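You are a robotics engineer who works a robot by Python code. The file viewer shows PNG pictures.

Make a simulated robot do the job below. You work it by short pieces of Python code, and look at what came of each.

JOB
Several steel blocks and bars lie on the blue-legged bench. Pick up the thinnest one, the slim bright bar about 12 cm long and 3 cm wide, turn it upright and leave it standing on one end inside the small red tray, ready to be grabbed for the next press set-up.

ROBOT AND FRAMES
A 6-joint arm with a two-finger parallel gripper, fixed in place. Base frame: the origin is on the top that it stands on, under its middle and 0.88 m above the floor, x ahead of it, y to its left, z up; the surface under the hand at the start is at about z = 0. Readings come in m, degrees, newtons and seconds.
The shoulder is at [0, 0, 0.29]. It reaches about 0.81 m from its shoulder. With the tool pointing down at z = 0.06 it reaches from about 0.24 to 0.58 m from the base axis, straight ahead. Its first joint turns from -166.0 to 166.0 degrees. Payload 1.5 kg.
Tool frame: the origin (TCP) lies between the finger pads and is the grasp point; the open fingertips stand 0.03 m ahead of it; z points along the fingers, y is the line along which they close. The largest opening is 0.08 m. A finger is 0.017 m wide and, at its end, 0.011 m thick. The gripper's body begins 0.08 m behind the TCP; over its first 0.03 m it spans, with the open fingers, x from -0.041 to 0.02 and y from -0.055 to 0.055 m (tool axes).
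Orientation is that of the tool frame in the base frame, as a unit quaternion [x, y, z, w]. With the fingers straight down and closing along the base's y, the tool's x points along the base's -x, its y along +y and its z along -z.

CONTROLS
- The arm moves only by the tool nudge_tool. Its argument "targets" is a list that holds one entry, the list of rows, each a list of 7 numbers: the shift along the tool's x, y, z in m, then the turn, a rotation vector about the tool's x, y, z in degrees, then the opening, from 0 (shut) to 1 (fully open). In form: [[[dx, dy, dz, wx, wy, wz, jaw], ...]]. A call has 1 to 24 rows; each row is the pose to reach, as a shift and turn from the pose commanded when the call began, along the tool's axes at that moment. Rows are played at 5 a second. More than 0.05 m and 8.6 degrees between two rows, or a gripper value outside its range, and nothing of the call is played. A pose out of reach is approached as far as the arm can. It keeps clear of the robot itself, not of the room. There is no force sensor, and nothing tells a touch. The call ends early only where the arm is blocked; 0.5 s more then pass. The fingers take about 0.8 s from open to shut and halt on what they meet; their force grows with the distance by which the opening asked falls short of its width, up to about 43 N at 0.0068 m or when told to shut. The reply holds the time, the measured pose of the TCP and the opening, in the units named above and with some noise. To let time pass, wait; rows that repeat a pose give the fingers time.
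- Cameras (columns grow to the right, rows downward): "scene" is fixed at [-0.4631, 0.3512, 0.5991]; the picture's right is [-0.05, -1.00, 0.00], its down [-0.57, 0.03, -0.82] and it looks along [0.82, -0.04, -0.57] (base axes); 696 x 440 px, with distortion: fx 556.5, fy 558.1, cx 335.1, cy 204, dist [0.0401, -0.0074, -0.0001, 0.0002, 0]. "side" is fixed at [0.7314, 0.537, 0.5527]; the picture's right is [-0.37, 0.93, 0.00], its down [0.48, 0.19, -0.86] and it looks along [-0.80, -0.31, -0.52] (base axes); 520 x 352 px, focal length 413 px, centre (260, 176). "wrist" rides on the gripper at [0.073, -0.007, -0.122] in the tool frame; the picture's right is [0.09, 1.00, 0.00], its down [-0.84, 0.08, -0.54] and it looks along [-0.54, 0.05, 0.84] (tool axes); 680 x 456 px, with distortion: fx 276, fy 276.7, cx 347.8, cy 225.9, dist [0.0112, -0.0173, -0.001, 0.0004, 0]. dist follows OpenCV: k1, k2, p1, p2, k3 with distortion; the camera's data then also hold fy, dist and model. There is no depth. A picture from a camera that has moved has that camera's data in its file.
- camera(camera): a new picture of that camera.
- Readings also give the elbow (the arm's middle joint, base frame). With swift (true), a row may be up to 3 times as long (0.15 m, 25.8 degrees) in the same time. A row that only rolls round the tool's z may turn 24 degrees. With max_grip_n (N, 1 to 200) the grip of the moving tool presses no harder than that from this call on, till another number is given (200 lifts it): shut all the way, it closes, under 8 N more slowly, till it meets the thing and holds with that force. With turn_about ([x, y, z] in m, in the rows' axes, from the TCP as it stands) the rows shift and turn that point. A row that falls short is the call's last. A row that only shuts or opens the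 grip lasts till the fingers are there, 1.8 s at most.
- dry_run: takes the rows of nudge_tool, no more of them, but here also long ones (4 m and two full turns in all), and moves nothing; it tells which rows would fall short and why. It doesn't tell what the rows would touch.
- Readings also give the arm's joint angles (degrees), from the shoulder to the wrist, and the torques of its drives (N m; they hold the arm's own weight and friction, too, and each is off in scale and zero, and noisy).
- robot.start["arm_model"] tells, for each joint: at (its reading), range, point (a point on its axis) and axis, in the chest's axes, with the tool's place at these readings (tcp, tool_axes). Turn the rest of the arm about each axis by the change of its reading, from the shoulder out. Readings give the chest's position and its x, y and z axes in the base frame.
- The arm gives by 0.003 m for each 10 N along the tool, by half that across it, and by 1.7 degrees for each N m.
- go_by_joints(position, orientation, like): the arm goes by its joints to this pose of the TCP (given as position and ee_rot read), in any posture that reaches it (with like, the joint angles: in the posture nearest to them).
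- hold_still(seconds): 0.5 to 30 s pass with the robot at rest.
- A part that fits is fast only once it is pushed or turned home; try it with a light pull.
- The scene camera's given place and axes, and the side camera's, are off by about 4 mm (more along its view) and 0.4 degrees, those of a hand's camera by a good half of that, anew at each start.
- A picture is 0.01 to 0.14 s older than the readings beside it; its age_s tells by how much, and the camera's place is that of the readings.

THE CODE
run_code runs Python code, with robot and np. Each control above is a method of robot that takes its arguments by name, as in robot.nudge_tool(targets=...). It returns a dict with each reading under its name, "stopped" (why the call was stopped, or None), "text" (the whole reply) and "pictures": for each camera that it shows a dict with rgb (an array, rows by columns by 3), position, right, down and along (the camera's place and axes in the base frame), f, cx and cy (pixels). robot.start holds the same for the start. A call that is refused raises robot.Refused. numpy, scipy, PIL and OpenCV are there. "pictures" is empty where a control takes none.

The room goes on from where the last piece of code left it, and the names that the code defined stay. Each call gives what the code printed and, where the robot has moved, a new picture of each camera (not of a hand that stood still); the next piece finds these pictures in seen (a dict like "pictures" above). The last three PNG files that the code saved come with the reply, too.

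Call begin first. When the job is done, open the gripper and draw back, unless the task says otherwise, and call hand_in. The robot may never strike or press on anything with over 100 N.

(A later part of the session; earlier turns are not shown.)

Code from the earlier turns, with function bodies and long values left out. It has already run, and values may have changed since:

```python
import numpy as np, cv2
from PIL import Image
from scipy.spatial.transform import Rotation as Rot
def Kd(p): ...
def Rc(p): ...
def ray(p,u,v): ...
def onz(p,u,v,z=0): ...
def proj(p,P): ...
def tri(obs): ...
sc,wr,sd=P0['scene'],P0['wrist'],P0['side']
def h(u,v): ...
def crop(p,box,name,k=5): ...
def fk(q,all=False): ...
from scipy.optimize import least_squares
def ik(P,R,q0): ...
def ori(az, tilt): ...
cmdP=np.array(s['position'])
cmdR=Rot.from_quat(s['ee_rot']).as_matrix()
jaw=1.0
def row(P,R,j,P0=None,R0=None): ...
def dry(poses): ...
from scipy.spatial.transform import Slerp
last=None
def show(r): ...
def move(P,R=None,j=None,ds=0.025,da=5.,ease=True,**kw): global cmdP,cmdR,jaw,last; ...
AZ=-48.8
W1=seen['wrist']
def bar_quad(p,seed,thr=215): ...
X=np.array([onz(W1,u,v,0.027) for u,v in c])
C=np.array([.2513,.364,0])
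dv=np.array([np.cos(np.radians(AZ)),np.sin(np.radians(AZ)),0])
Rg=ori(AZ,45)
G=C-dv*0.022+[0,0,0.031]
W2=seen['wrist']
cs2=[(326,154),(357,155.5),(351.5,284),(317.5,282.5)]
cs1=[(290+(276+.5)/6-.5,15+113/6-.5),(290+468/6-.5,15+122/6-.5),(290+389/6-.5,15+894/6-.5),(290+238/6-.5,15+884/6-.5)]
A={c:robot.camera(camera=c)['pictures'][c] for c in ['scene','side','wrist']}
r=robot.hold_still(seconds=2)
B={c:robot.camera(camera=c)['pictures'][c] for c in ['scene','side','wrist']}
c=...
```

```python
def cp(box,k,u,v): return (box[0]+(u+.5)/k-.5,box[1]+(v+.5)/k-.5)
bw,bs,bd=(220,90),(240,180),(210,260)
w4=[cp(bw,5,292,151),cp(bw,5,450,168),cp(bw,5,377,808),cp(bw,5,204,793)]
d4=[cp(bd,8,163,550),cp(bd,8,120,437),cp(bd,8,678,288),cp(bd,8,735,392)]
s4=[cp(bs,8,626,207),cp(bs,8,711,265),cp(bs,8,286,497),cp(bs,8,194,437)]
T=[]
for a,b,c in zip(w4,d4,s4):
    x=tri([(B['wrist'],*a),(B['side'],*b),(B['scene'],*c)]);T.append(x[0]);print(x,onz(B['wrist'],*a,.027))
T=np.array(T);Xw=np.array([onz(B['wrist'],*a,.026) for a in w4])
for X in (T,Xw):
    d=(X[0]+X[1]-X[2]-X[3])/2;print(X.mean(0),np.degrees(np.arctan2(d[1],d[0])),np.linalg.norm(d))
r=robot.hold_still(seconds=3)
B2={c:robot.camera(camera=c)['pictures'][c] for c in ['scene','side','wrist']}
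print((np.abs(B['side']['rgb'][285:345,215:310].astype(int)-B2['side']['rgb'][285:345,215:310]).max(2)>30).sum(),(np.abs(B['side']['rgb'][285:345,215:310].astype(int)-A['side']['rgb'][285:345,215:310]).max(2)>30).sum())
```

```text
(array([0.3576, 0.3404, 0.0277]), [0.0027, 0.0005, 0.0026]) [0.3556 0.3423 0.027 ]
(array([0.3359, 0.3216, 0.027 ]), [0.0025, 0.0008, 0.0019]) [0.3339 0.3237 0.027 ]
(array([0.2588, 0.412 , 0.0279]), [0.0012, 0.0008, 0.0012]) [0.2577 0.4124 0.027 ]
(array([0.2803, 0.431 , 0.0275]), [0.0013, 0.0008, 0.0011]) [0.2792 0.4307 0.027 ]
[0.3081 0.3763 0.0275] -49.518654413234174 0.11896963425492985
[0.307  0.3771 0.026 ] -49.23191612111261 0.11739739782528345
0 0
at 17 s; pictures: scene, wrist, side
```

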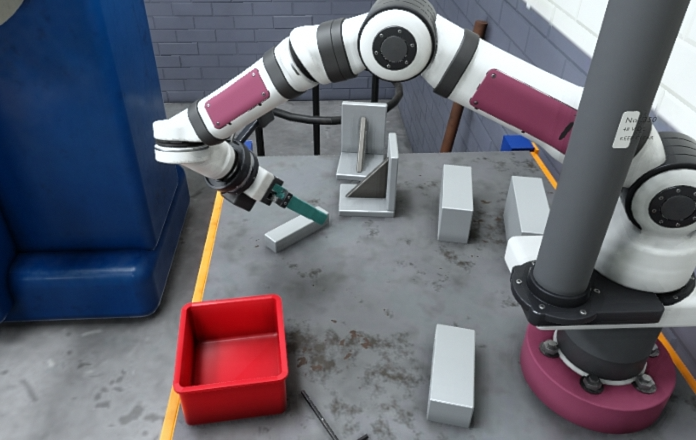

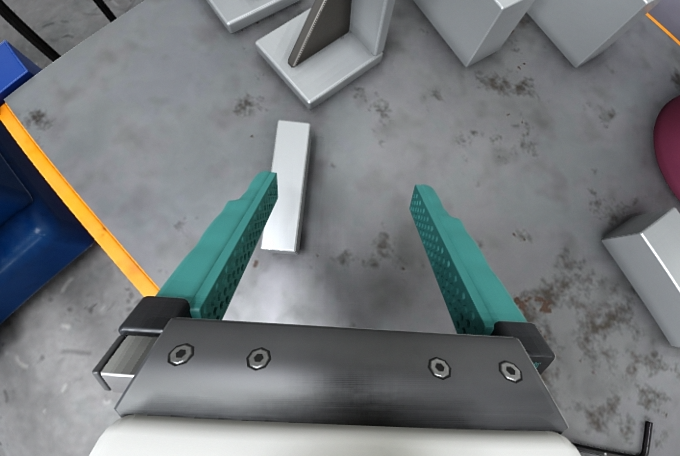

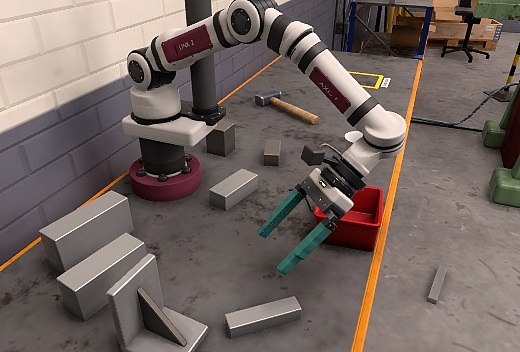

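```python
AZ=-49.3;C=np.array([.3075,.3767,0]);dv=np.array([np.cos(np.radians(AZ)),np.sin(np.radians(AZ)),0])
Rg=ori(AZ,45);off=np.array([.002,.002,0.0005])
G=C-dv*0.020+[0,0,0.031]+off
dry([(G+[0,0,.09],Rg),(G,Rg),(G+[0,0,.1],Rg),([.25,.39,.2],Rg)])
print(ik(G,Rg,last['joint angles']))
r=move(G+[0,0,.09],Rg)
r=move(G+[0,0,.04],Rg)
r=robot.hold_still(seconds=1);show(r)
```

```text
every row is in reach
(array([-69.4615,  78.1789,   0.    ,  45.5498, -69.7354, 100.8002, -78.3383]), np.float64(3.737004865232662e-17))
t 18.2 pos [0.2958, 0.3932, 0.1204] dpos [-0.0007 -0.0007 -0.0011] drot(base) [-0.16  0.3  -0.08] w 0.0799 stop None
   q [-69.5, 66.5, 0.0, 50.9, -72.7, 107.9, -85.8] tau [-0.79, -12.51, 0.52, -4.08, -0.65, -0.05, 0.01]
t 19.4 pos [0.2957, 0.3925, 0.0719] dpos [-0.0008 -0.0014  0.0004] drot(base) [-0.35 -0.01  0.02] w 0.0799 stop None
   q [-69.5, 72.3, 0.0, 49.4, -70.7, 103.3, -80.8] tau [-0.14, -12.76, 0.36, -3.85, -0.55, -0.02, 0.04]
t 20.4 pos [0.2957, 0.3926, 0.0722] dpos [-0.0008 -0.0013  0.0007] drot(base) [-0.15  0.06 -0.01] w 0.0799 stop None
   q [-69.5, 72.2, 0.0, 49.5, -70.7, 103.2, -80.8] tau [-0.19, -12.14, 0.43, -4.01, -0.61, 0.1, -0.02]
at 20 s; pictures: scene, wrist, side
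```

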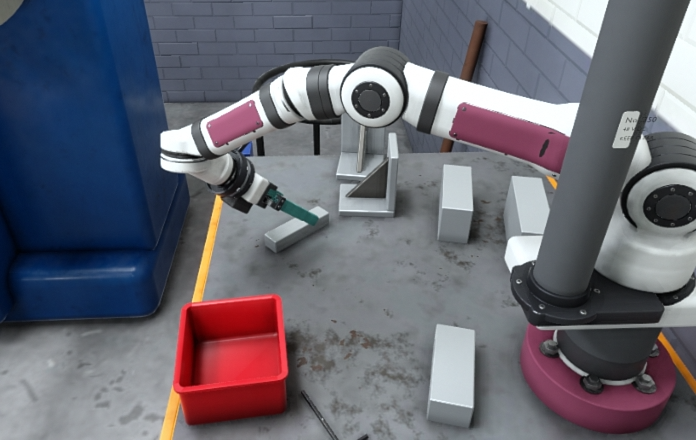

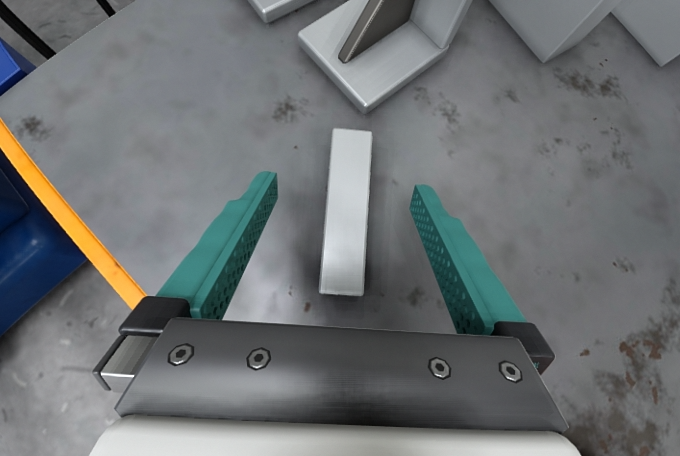

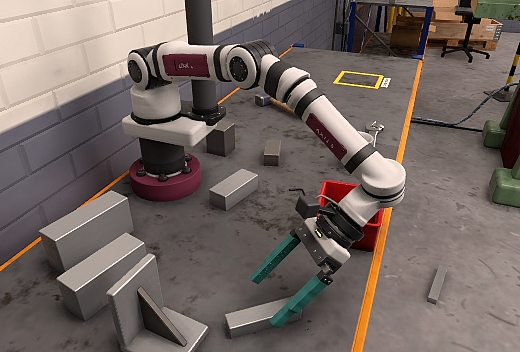

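```python
W5=seen['wrist']
cs=[(333,128),(372,131),(363,296),(319,293.5)]
X=np.array([onz(W5,*a,.026) for a in cs]);print(X,X.mean(0));d=(X[0]+X[1]-X[2]-X[3])/2;print(np.degrees(np.arctan2(d[1],d[0])),np.linalg.norm(d))
print('lateral',(X.mean(0)-np.array(r['position']))@Rg[:,1])
r=move(G+[0,0,0.001],Rg,ds=0.008)
r=robot.hold_still(seconds=0.5);show(r)
p=robot.camera(camera='side')['pictures']['side'];crop(p,(210,250,350,352),'a.png',7)
p=robot.camera(camera='scene')['pictures']['scene'];crop(p,(220,170,360,290),'b.png',7)
```

```text
[[0.3575 0.3409 0.026 ]
 [0.3361 0.3216 0.026 ]
 [0.2591 0.4115 0.026 ]
 [0.2805 0.4302 0.026 ]] [0.3083 0.3761 0.026 ]
-49.32697399324211 0.11811499907312568
lateral 0.0012545170944878992
t 22.3 pos [0.2935, 0.3928, 0.0333] dpos [-0.003  -0.0011  0.0008] drot(base) [-0.19  0.08  0.09] w 0.0799 stop None
   q [-69.7, 77.7, 0.0, 46.5, -69.6, 100.6, -78.0] tau [0.07, -12.35, 0.34, -3.77, -0.62, 0.0, 0.01]
t 22.8 pos [0.2935, 0.3928, 0.0335] dpos [-0.003  -0.0011  0.001 ] drot(base) [-0.15  0.06 -0.01] w 0.0799 stop None
   q [-69.7, 77.7, 0.0, 46.6, -69.5, 100.6, -77.9] tau [-0.14, -12.38, 0.35, -3.71, -0.65, 0.11, -0.03]
at 23 s; pictures: scene, wrist, side, a.png, b.png
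```

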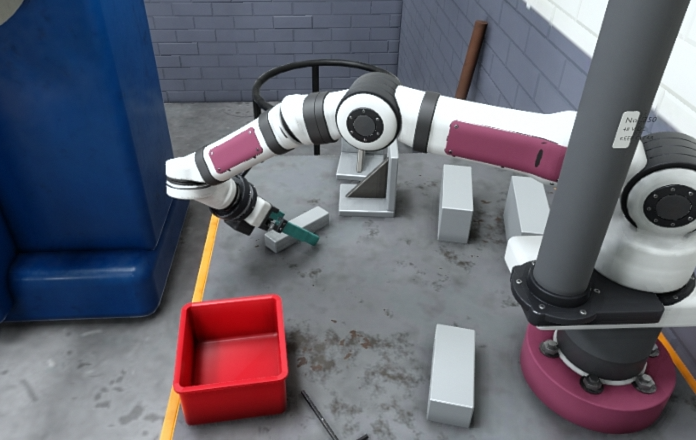

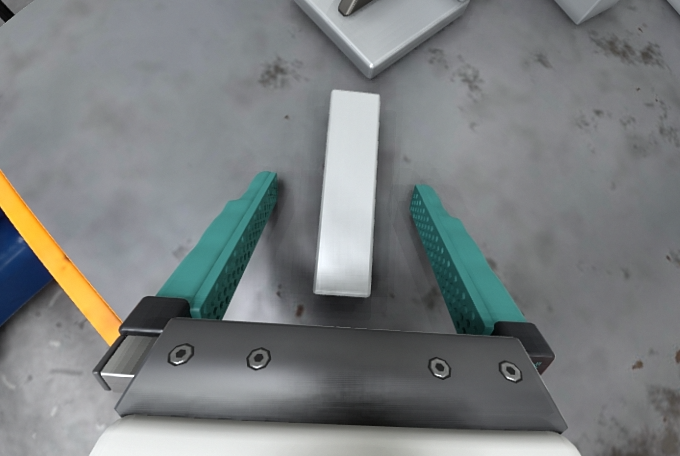

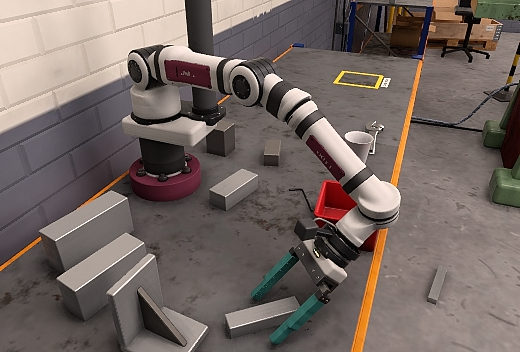

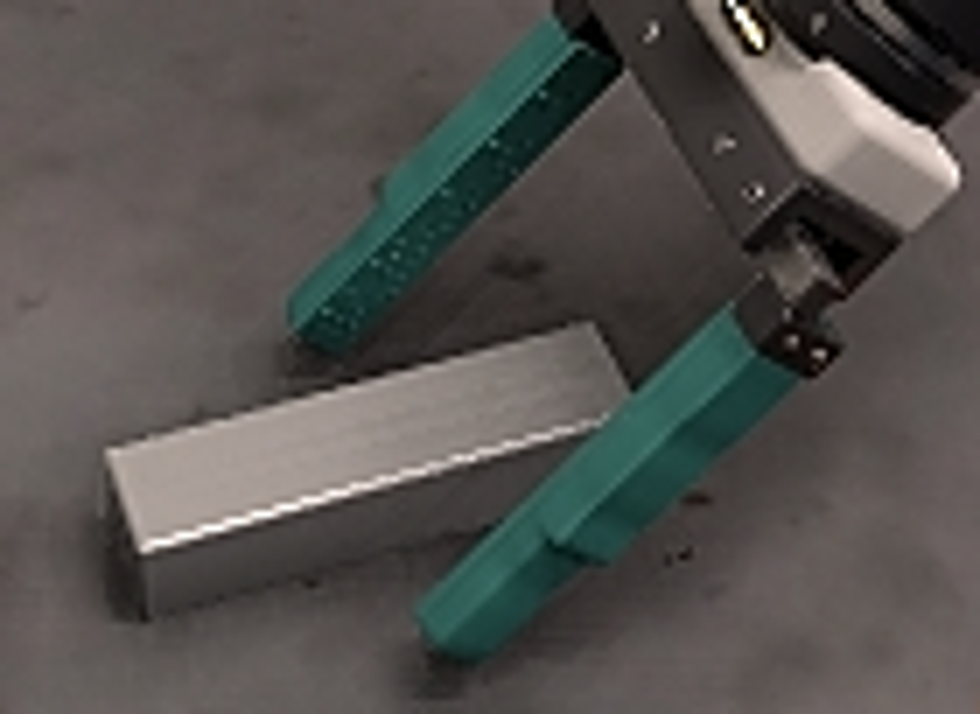

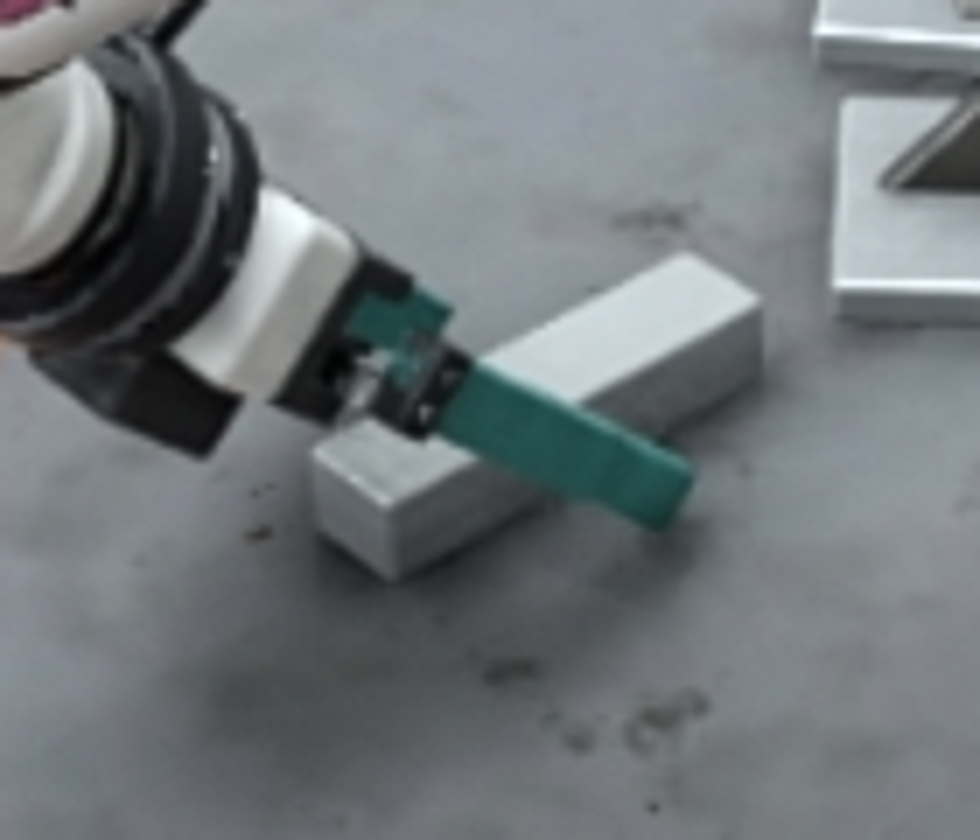

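```python
r=move(cmdP+[0,0,-0.002],ds=0.002)
def grip(j,n=5,hold=3,**kw):
    global jaw,last
    js=list(np.linspace(jaw,j,n+1)[1:])+[j]*hold
    r=robot.nudge_tool(targets=[[[0,0,0,0,0,0,float(x)] for x in js]],**kw);jaw=j;last=r;show(r);return r
r=grip(0.42,3,1)
r=grip(0.0,4,3)
Wg=robot.camera(camera='wrist')['pictures']['wrist'];rg=r
r=move(cmdP+[0,0,0.03],ds=0.006)
r=robot.hold_still(seconds=1);show(r)
Wl=robot.camera(camera='wrist')['pictures']['wrist']
Image.fromarray(np.hstack([Wg['rgb'][60:330,260:440],Wl['rgb'][60:330,260:440]])).resize((1440,1080),Image.BICUBIC).save('a.png')
```

```text
t 23.5 pos [0.2943, 0.394, 0.0309] dpos [-0.0022  0.0001  0.0004] drot(base) [-0.15  0.06 -0.01] w 0.0799 stop None
   q [-69.7, 78.3, 0.0, 45.6, -69.7, 100.9, -78.2] tau [-0.32, -12.04, 0.6, -3.7, -0.57, 0.01, 0.01]
t 25.3 pos [0.2942, 0.3939, 0.0307] dpos [-0.0023  0.      0.0002] drot(base) [-0.15  0.06 -0.01] w 0.0341 stop None
   q [-69.7, 78.3, 0.0, 45.7, -69.6, 100.9, -78.2] tau [-0.16, -12.33, 0.42, -4.25, -0.69, -0.06, -0.04]
t 27.3 pos [0.2941, 0.3938, 0.0306] dpos [-0.0024 -0.0001  0.0001] drot(base) [-0.26  0.07 -0.09] w 0.0297 stop None
   q [-69.7, 78.4, 0.0, 45.5, -69.7, 101.0, -78.2] tau [-0.23, -12.24, 0.07, -3.72, -0.69, -0.07, 0.02]
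t 29.2 pos [0.2953, 0.3935, 0.0612] dpos [-0.0012 -0.0004  0.0007] drot(base) [0.1  0.35 0.02] w 0.0297 stop None
   q [-69.5, 73.5, 0.0, 49.2, -70.0, 102.0, -79.7] tau [-0.23, -15.46, 0.33, -5.18, -1.49, 0.29, -0.05]
t 30.2 pos [0.2952, 0.3935, 0.0612] dpos [-0.0013 -0.0004  0.0007] drot(base) [0.1  0.35 0.02] w 0.0297 stop None
   q [-69.5, 73.5, 0.0, 49.2, -69.9, 102.0, -79.7] tau [-0.55, -15.25, 0.46, -5.24, -1.55, 0.27, -0.02]
at 30 s; pictures: scene, wrist, side, a.png
```

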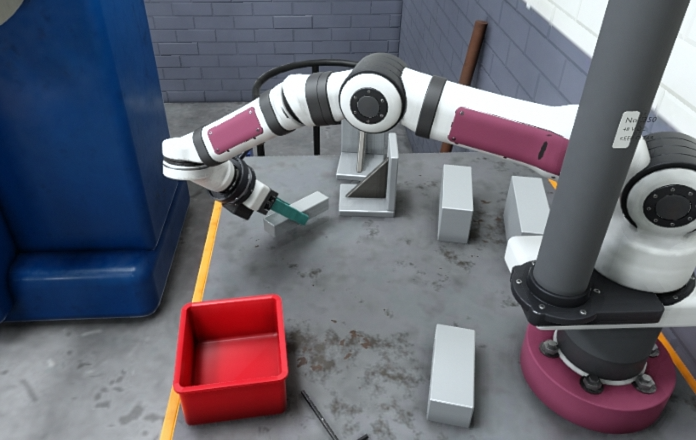

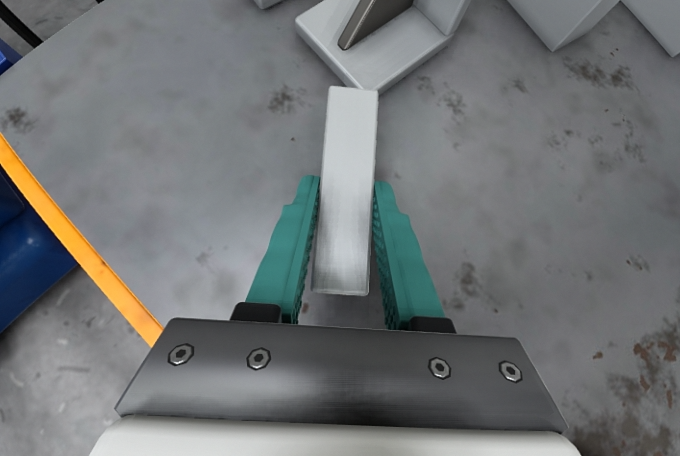

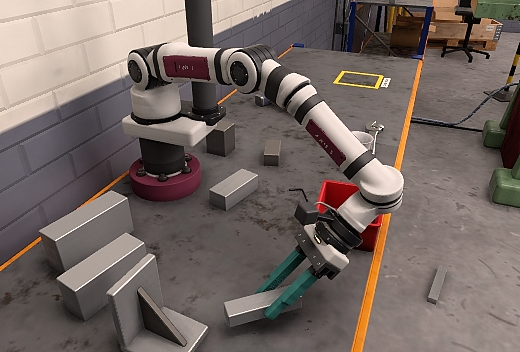

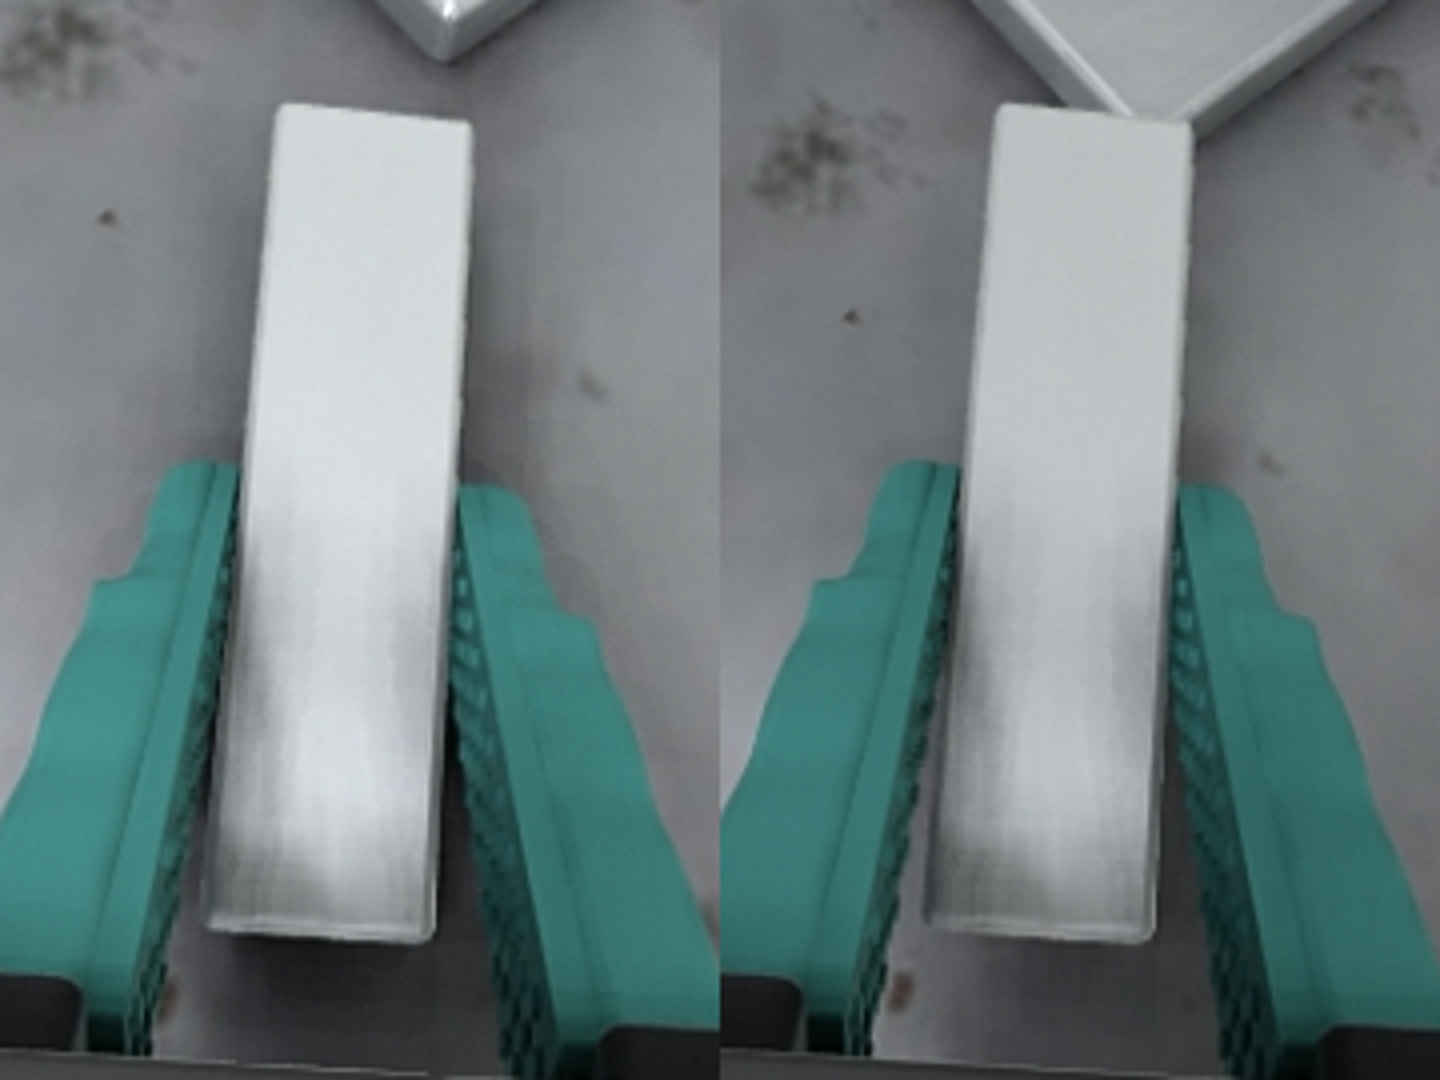

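```python
Pg=np.array(rg['position']);Rgm=Rot.from_quat(rg['ee_rot']).as_matrix()
r=move([.27,.39,.19],ds=0.015)
TC=np.array([.016,.453,0])
for AZ2 in (-49.3,-30,-10,5):
    way=[(cmdP,cmdR),(np.array([.19,.39,.2]),ori(AZ2,-45)),(np.array([.02,.45,.2]),ori(AZ2,-45)),(np.array([.02,.45,.085]),ori(AZ2,-45))]
    q=np.array(r['joint angles']);print(AZ2)
    for (a,Ra),(b,Rb) in zip(way[:-1],way[1:]):
        sl=Slerp([0,1],Rot.from_matrix([Ra,Rb]))
        for k,u in enumerate(np.linspace(0,1,13)[1:]):
            q,c=ik(a+(b-a)*u,sl(u).as_matrix(),q)
            if k%4==3: print('  ',q.round(0),c<1e-8)
    dry(way[1:])
```

```text
t 33.3 pos [0.2695, 0.3903, 0.1909] dpos [-0.0005  0.0003  0.0009] drot(base) [0.1  0.35 0.02] w 0.0297 stop None
   q [-72.1, 56.8, 0.0, 55.5, -75.4, 115.6, -90.9] tau [-0.33, -14.37, 0.26, -5.48, -1.65, -0.02, -0.04]
-49.3
   [-65.  39.   0.  76. -39.  85. -85.] True
   [ -54.   30.    0.   92.   -0.   66. -105.] True
   [ -43.   30.    0.  104.   36.   70. -143.] True
   [ -51.   27.    0.  110.   44.   62. -140.] True
   [ -60.   24.    0.  114.   52.   55. -136.] True
   [ -69.   23.    0.  116.   60.   47. -131.] True
   [ -69.   29.    0.  117.   68.   45. -141.] True
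   [ -69.   35.    0.  118.   76.   45. -151.] True
   [ -69.   42.    0.  117.   84.   45. -161.] True
every row is in reach
-30
   [-64.  41.   0.  73. -40.  89. -94.] True
   [ -53.   35.    0.   84.   -6.   78. -119.] True
   [ -43.   39.    0.   89.   19.   89. -154.] True
   [ -51.   35.    0.   96.   26.   81. -149.] True
   [ -59.   32.    0.  101.   33.   73. -144.] True
   [ -67.   31.    0.  103.   39.   66. -139.] True
   [ -67.   36.    0.  104.   44.   63. -144.] True
   [ -67.   41.    0.  105.   49.   59. -149.] True
   [ -67.   47.    0.  104.   53.   57. -155.] True
every row is in reach
-10
   [ -65.   43.    0.   70.  -42.   93. -103.] True
   [ -54.   40.    0.   74.  -14.   92. -134.] True
   [ -46.   48.    0.   71.    1.  109. -169.] True
   [ -53.   44.    0.   79.    8.  101. -162.] True
   [ -60.   41.    0.   84.   15.   93. -156.] True
   [ -67.   40.    0.   87.   21.   87. -150.] True
   [ -67.   44.    0.   88.   24.   82. -152.] True
   [ -67.   48.    0.   88.   27.   78. -155.] True
   [ -67.   53.    0.   88.   30.   74. -157.] True
every row is in reach
5
   [ -65.   44.    0.   68.  -44.   96. -109.] True
   [ -56.   44.    0.   67.  -21.  101. -145.] True
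   [ -49.   55.    0.   57.  -15.  127. -184.] True
   [ -55.   50.    0.   66.   -6.  117. -175.] True
   [ -62.   48.    0.   71.    1.  109. -168.] True
   [ -69.   47.    0.   73.    8.  103. -161.] True
   [ -69.   50.    0.   75.   10.   98. -162.] True
   [ -69.   55.    0.   75.   13.   93. -163.] True
   [ -69.   59.    0.   74.   15.   89. -164.] True
would fall short: row 1, 2 (row 1: joint 6 at its end (1 is at the shoulder); short by 0.006 m and 9.0 degrees; another posture of the arm reaches the last pose)
at 33 s; pictures: scene, wrist, side
```

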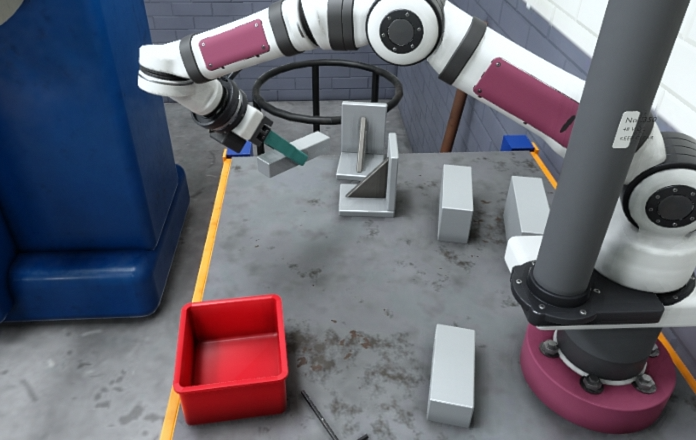

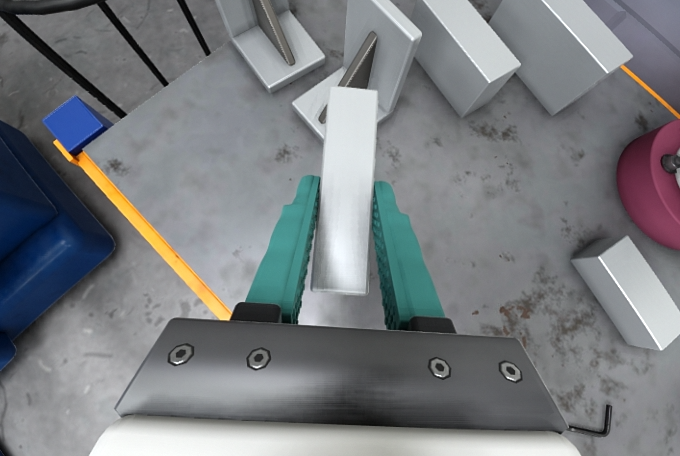

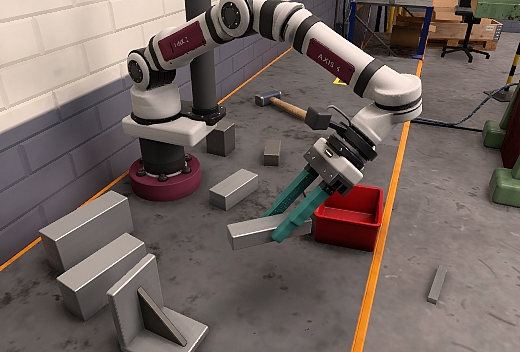

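```python
AZ2=-30
r=move([.17,.40,.19],ori(AZ2,-45),ds=0.015,da=4.5)
r=robot.hold_still(seconds=1);show(r);rU=r
U={c:robot.camera(camera=c)['pictures'][c] for c in ['scene','side','wrist']}
for c in ('scene','side'):
    u,v=proj(U[c],np.array(r['position'])+[-.01,0.005,-.02])[0];print(c,u,v)
    box=(int(u)-55,int(v)-60,int(u)+55,int(v)+60);print(box);crop(U[c],box,c+'_c.png',8)
Image.fromarray(np.hstack([Wg['rgb'][60:330,260:440],U['wrist']['rgb'][60:330,260:440]])).resize((1440,1080),Image.BICUBIC).save('a.png')
```

```text
t 40.6 pos [0.1676, 0.3991, 0.1882] dpos [-0.0024 -0.0009 -0.0018] drot(base) [-0.03  0.06 -0.1 ] w 0.0297 stop None
   q [-46.3, 38.3, 0.0, 92.0, 22.5, 83.8, -152.3] tau [-0.16, -12.57, 0.41, -4.96, 1.25, 1.36, -0.03]
t 41.6 pos [0.1678, 0.3984, 0.1892] dpos [-0.0022 -0.0016 -0.0008] drot(base) [-0.2   0.   -0.17] w 0.0297 stop None
   q [-46.3, 38.1, 0.0, 92.2, 22.5, 83.8, -152.4] tau [0.04, -12.29, 0.43, -5.4, 1.29, 1.37, -0.06]
scene 272.25349128969253 206.49814334673349
(217, 146, 327, 266)
side 310.99772805715764 191.98609781883582
(255, 131, 365, 251)
at 42 s; pictures: scene, wrist, side, scene_c.png, side_c.png, a.png
```

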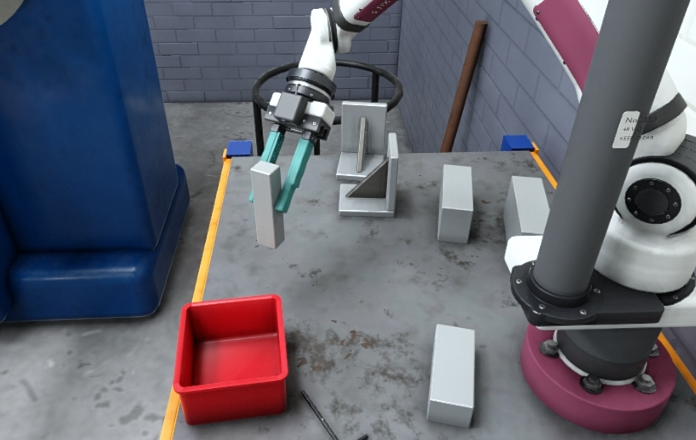

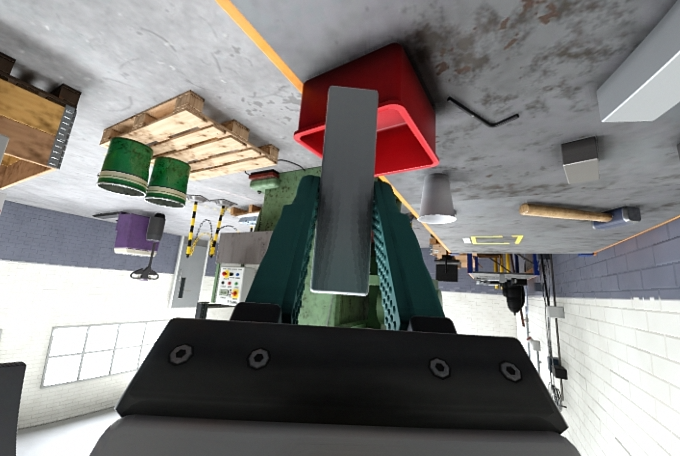

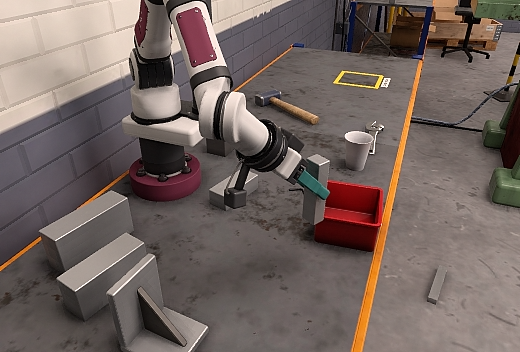

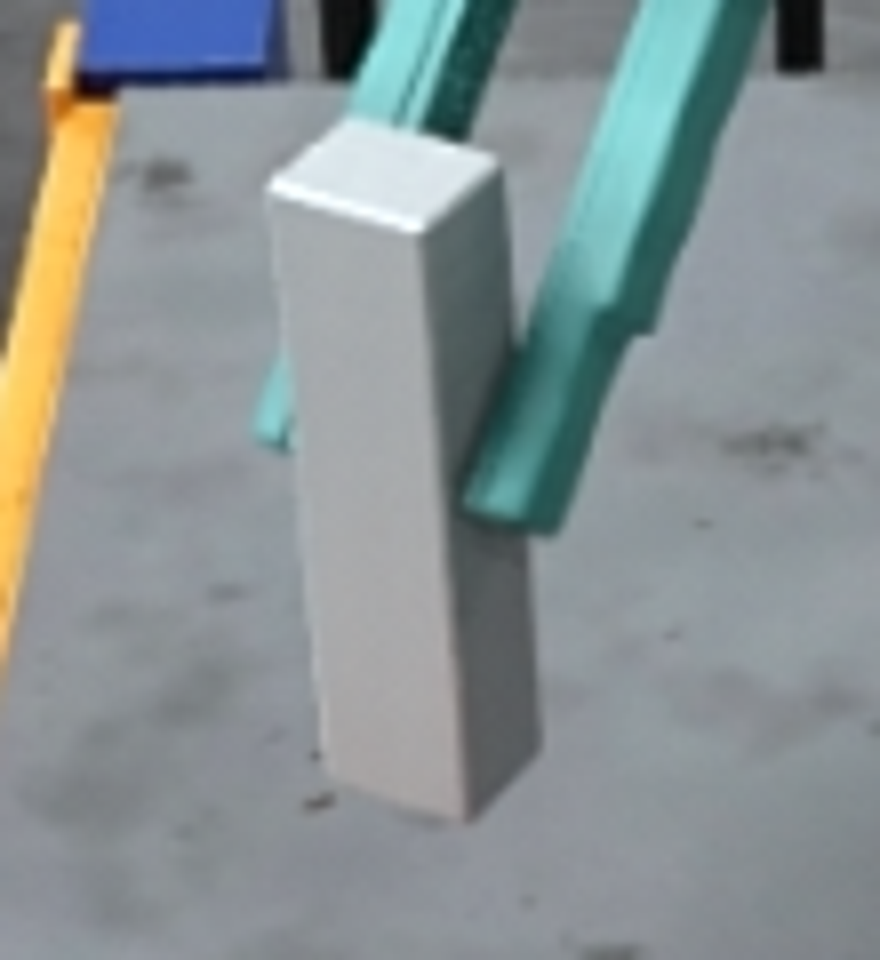

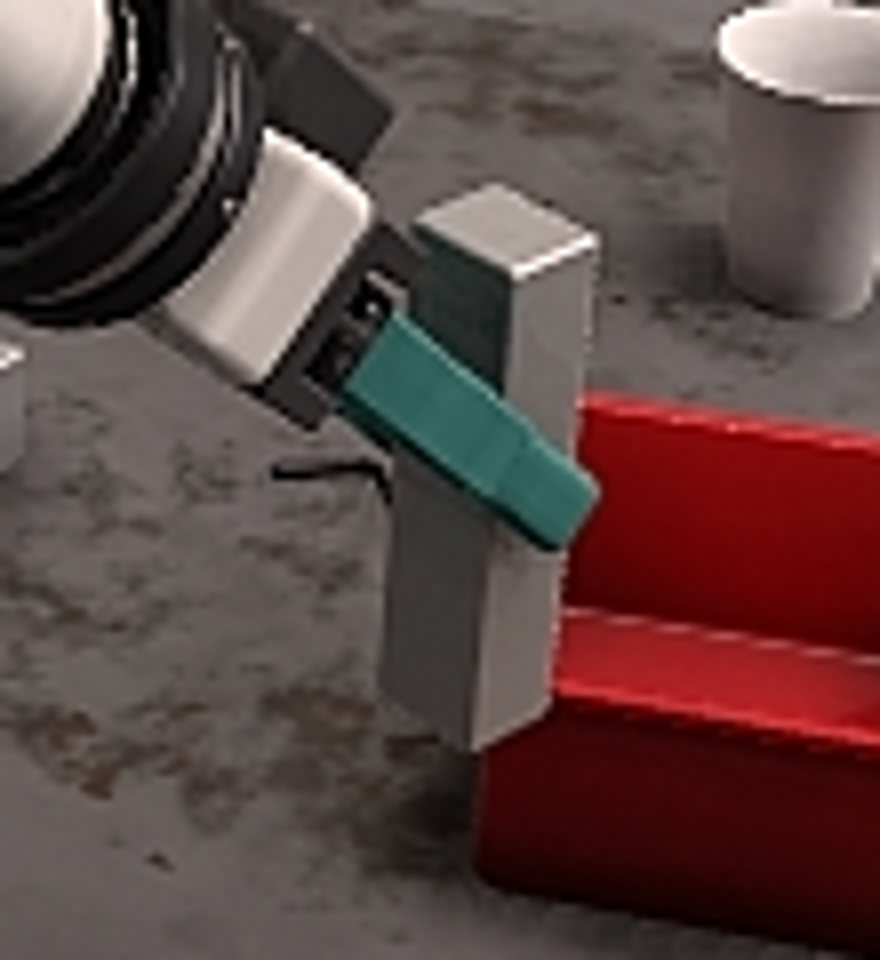

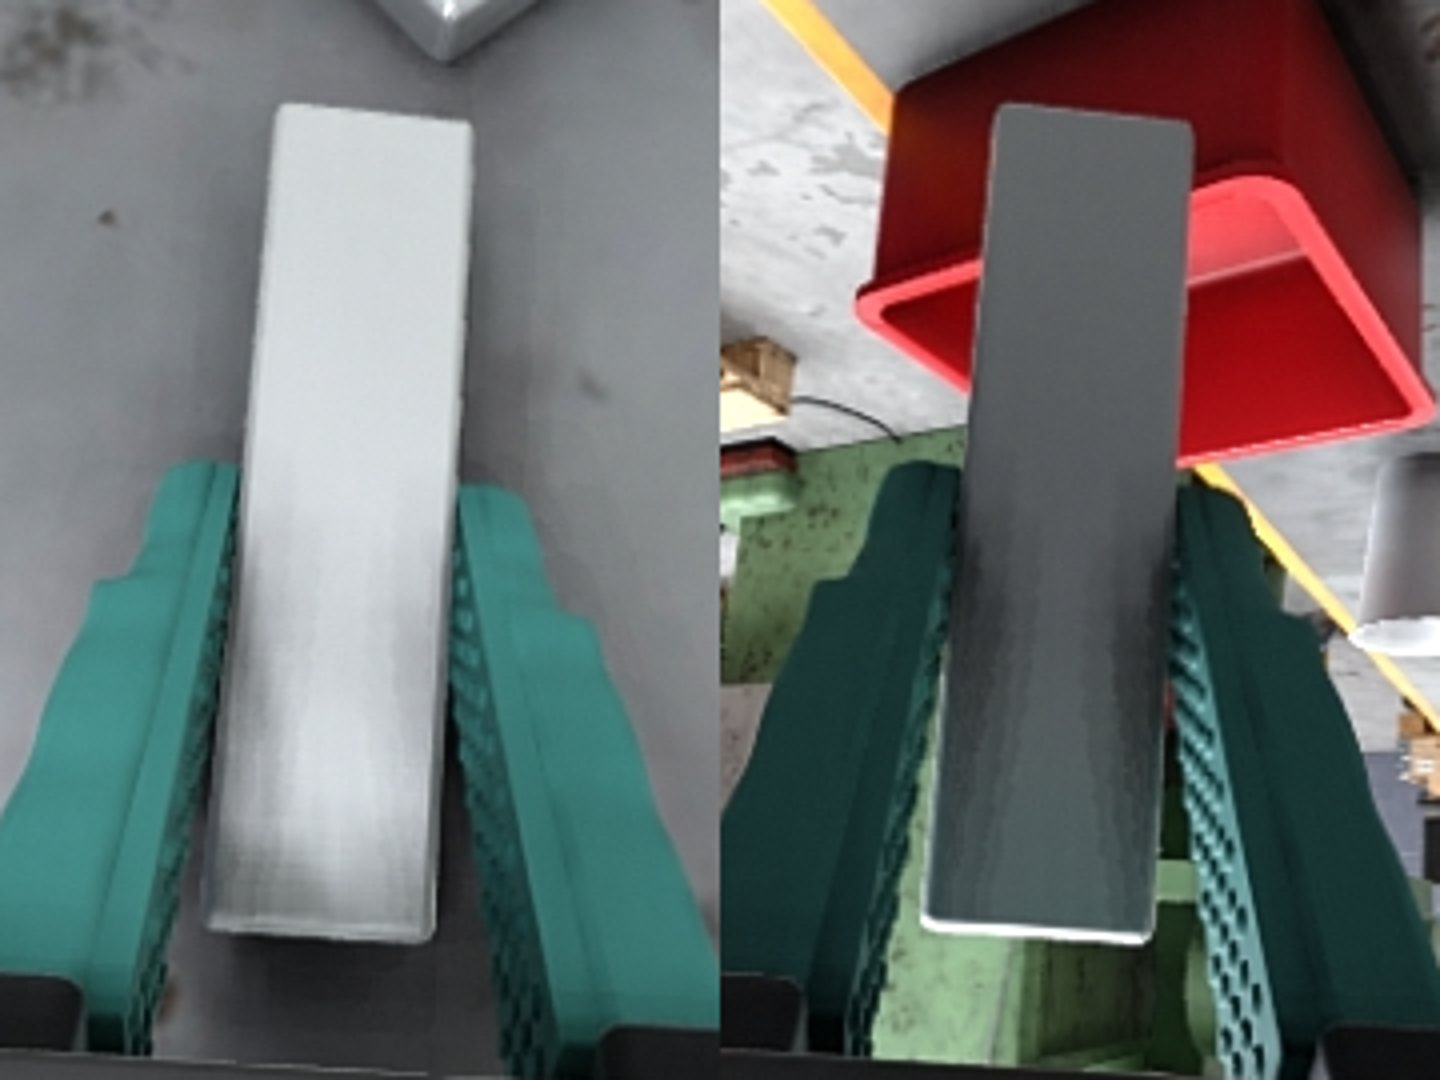

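```python
# bar frame: x toward hand (horizontal), y = z cross x, z up
L,Wd,H=0.119,0.030,0.027
bs,bd=(217,146),(255,131)
obs=[('scene',cp(bs,8,268,187),(-1,1,1)),('scene',cp(bs,8,420,233),(-1,-1,1)),('scene',cp(bs,8,501,160),(1,-1,1)),('scene',cp(bs,8,348,116),(1,1,1)),
('scene',cp(bs,8,467,826),(-1,-1,-1)),('scene',cp(bs,8,543,748),(1,-1,-1)),('scene',cp(bs,8,328,778),(-1,1,-1)),
('side',cp(bd,8,412,220),(1,-1,1)),('side',cp(bd,8,515,277),(1,1,1)),('side',cp(bd,8,599,238),(-1,1,1)),('side',cp(bd,8,497,183),(-1,-1,1)),
('side',cp(bd,8,474,756),(1,1,-1)),('side',cp(bd,8,551,712),(-1,1,-1)),('side',cp(bd,8,380,697),(1,-1,-1))]
def fitbar(U,obs,x0):
    def f(x):
        R=(Rot.from_rotvec([x[3],x[4],0])*Rot.from_rotvec([0,0,x[5]])).as_matrix()
        o=[proj(U[c],x[:3]+R@(np.array(k)*x[6:9]/2))[0]-np.array(uv)+(x[9:11] if c=='scene' else -x[9:11]) for c,uv,k in obs]
        return np.r_[np.concatenate(o),x[9:11]*0.2]
    r=least_squares(f,np.r_[x0,0,0,np.radians(AZ2),H,Wd,L,0,0]);x=r.x
    print('centre',x[:3],'tilt/yaw',np.degrees(x[3:6]),'dims',x[6:9],x[9:],'rms',np.sqrt(np.mean(r.fun**2)));return x
x=fitbar(U,obs,[.155,.405,.167])
Ru=Rot.from_quat(rU['ee_rot']).as_matrix();Pu=np.array(rU['position'])
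cb=Rgm.T@(np.array([.3083,.3761,.0135])-Pg);print('predicted centre',Pu+Ru@cb,'axis',Ru@Rgm.T@(-dv))
# tray floor from inner floor edges
for z in (0,0.003,0.006,0.01):
    print(z,onz(sc,*cp((160,210),5,215,662),z),onz(sc,*cp((160,210),5,583,622),z),onz(sd,*cp((220,160),6,632,284),z),onz(sd,*cp((220,160),6,915,327),z))
print('inner rim',onz(sc,*cp((160,210),5,160,484),.072),onz(sc,*cp((160,210),5,570,443),.072),onz(sd,*cp((220,160),6,645,135),.072),onz(sd,*cp((220,160),6,950,178),.072))
```

```text
centre [0.1522 0.4085 0.1728] tilt/yaw [ -0.109    0.0608 -29.6502] dims [0.0243 0.0288 0.1196] [-0.2107 -1.0461] rms 0.1713836798457879
predicted centre [0.1526 0.4064 0.1665] axis [0.0016 0.0007 1.    ]
0 [0.0773 0.5072 0.    ] [0.0861 0.4056 0.    ] [-0.0464  0.3911  0.    ] [-0.0582  0.4964  0.    ]
0.003 [0.0746 0.5064 0.003 ] [0.0833 0.4053 0.003 ] [-0.0422  0.3919  0.003 ] [-0.0539  0.4966  0.003 ]
0.006 [0.0719 0.5056 0.006 ] [0.0806 0.405  0.006 ] [-0.038   0.3927  0.006 ] [-0.0496  0.4968  0.006 ]
0.01 [0.0683 0.5046 0.01  ] [0.0769 0.4047 0.01  ] [-0.0324  0.3938  0.01  ] [-0.0439  0.4971  0.01  ]
inner rim [0.074  0.5116 0.072 ] [0.0832 0.4047 0.072 ] [-0.0389  0.3919  0.072 ] [-0.0504  0.4999  0.072 ]
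at 42 s; pictures: none, as the robot has not moved
```

```python
PT=np.array([.034,.4445,.19])
dry([(PT,cmdR),(PT-[0,0,.115],cmdR),(PT-[0,0,.115]-cmdR[:,2]*.1,cmdR)])
r=move(PT,ds=0.015)
r=robot.hold_still(seconds=0.5);show(r)
```

```text
every row is in reach
t 44.8 pos [0.0333, 0.4435, 0.1902] dpos [-0.0007 -0.001   0.0002] drot(base) [-0.2   0.   -0.17] w 0.0297 stop None
   q [-64.9, 32.0, 0.0, 103.5, 39.1, 66.6, -141.6] tau [-0.24, -11.17, 0.55, -5.73, 1.22, 1.22, -0.03]
t 45.3 pos [0.0331, 0.4436, 0.1904] dpos [-0.0009 -0.0009  0.0004] drot(base) [-0.2   0.   -0.17] w 0.0297 stop None
   q [-64.9, 32.0, 0.0, 103.5, 39.1, 66.6, -141.5] tau [-0.54, -11.93, 0.33, -5.64, 1.19, 1.21, -0.02]
at 45 s; pictures: scene, wrist, side
```

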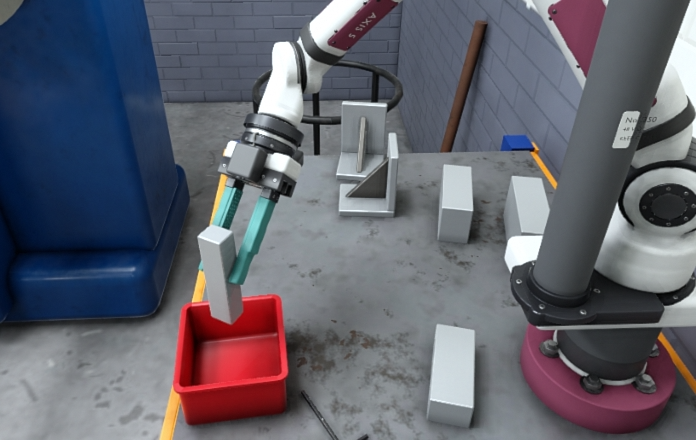

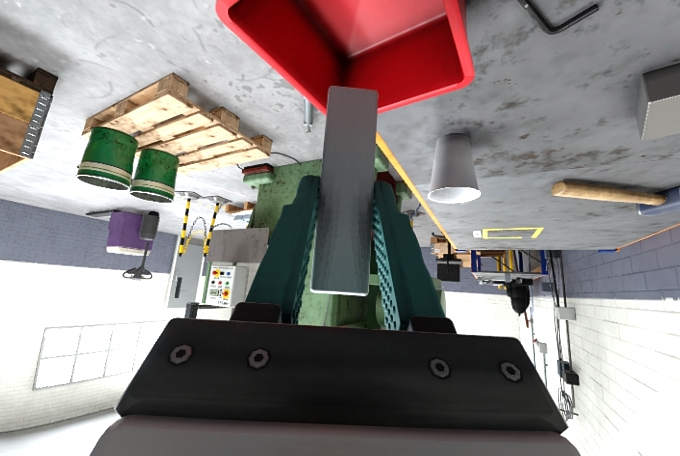

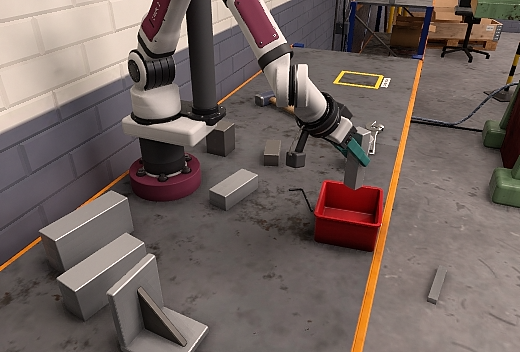

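```python
r=move([.034,.4445,.135],ds=0.01)
r=move([.034,.4445,.10],ds=0.006)
r=robot.hold_still(seconds=0.5);show(r)
p=robot.camera(camera='side')['pictures']['side'];crop(p,(280,130,400,260),'a.png',7)
p=robot.camera(camera='scene')['pictures']['scene'];crop(p,(165,230,315,430),'b.png',5)
```

```text
t 47.4 pos [0.0334, 0.4433, 0.1344] dpos [-0.0006 -0.0012 -0.0006] drot(base) [-0.2   0.   -0.17] w 0.0297 stop None
   q [-64.9, 39.4, 0.0, 104.7, 46.0, 61.4, -149.1] tau [-0.14, -12.04, 0.31, -5.07, 0.96, 1.34, -0.01]
t 49.5 pos [0.0329, 0.4428, 0.0991] dpos [-0.0011 -0.0017 -0.0009] drot(base) [-0.1  -0.03 -0.21] w 0.0297 stop None
   q [-65.0, 44.5, 0.0, 104.3, 50.1, 59.0, -153.7] tau [-0.13, -12.5, 0.26, -4.24, 0.91, 1.32, -0.06]
t 50.0 pos [0.033, 0.4428, 0.0994] dpos [-0.001  -0.0017 -0.0006] drot(base) [-0.1  -0.03 -0.21] w 0.0297 stop None
   q [-65.0, 44.4, 0.0, 104.4, 50.2, 58.9, -153.6] tau [-0.26, -12.28, 0.04, -4.41, 0.84, 1.4, -0.02]
at 50 s; pictures: scene, wrist, side, a.png, b.png
```

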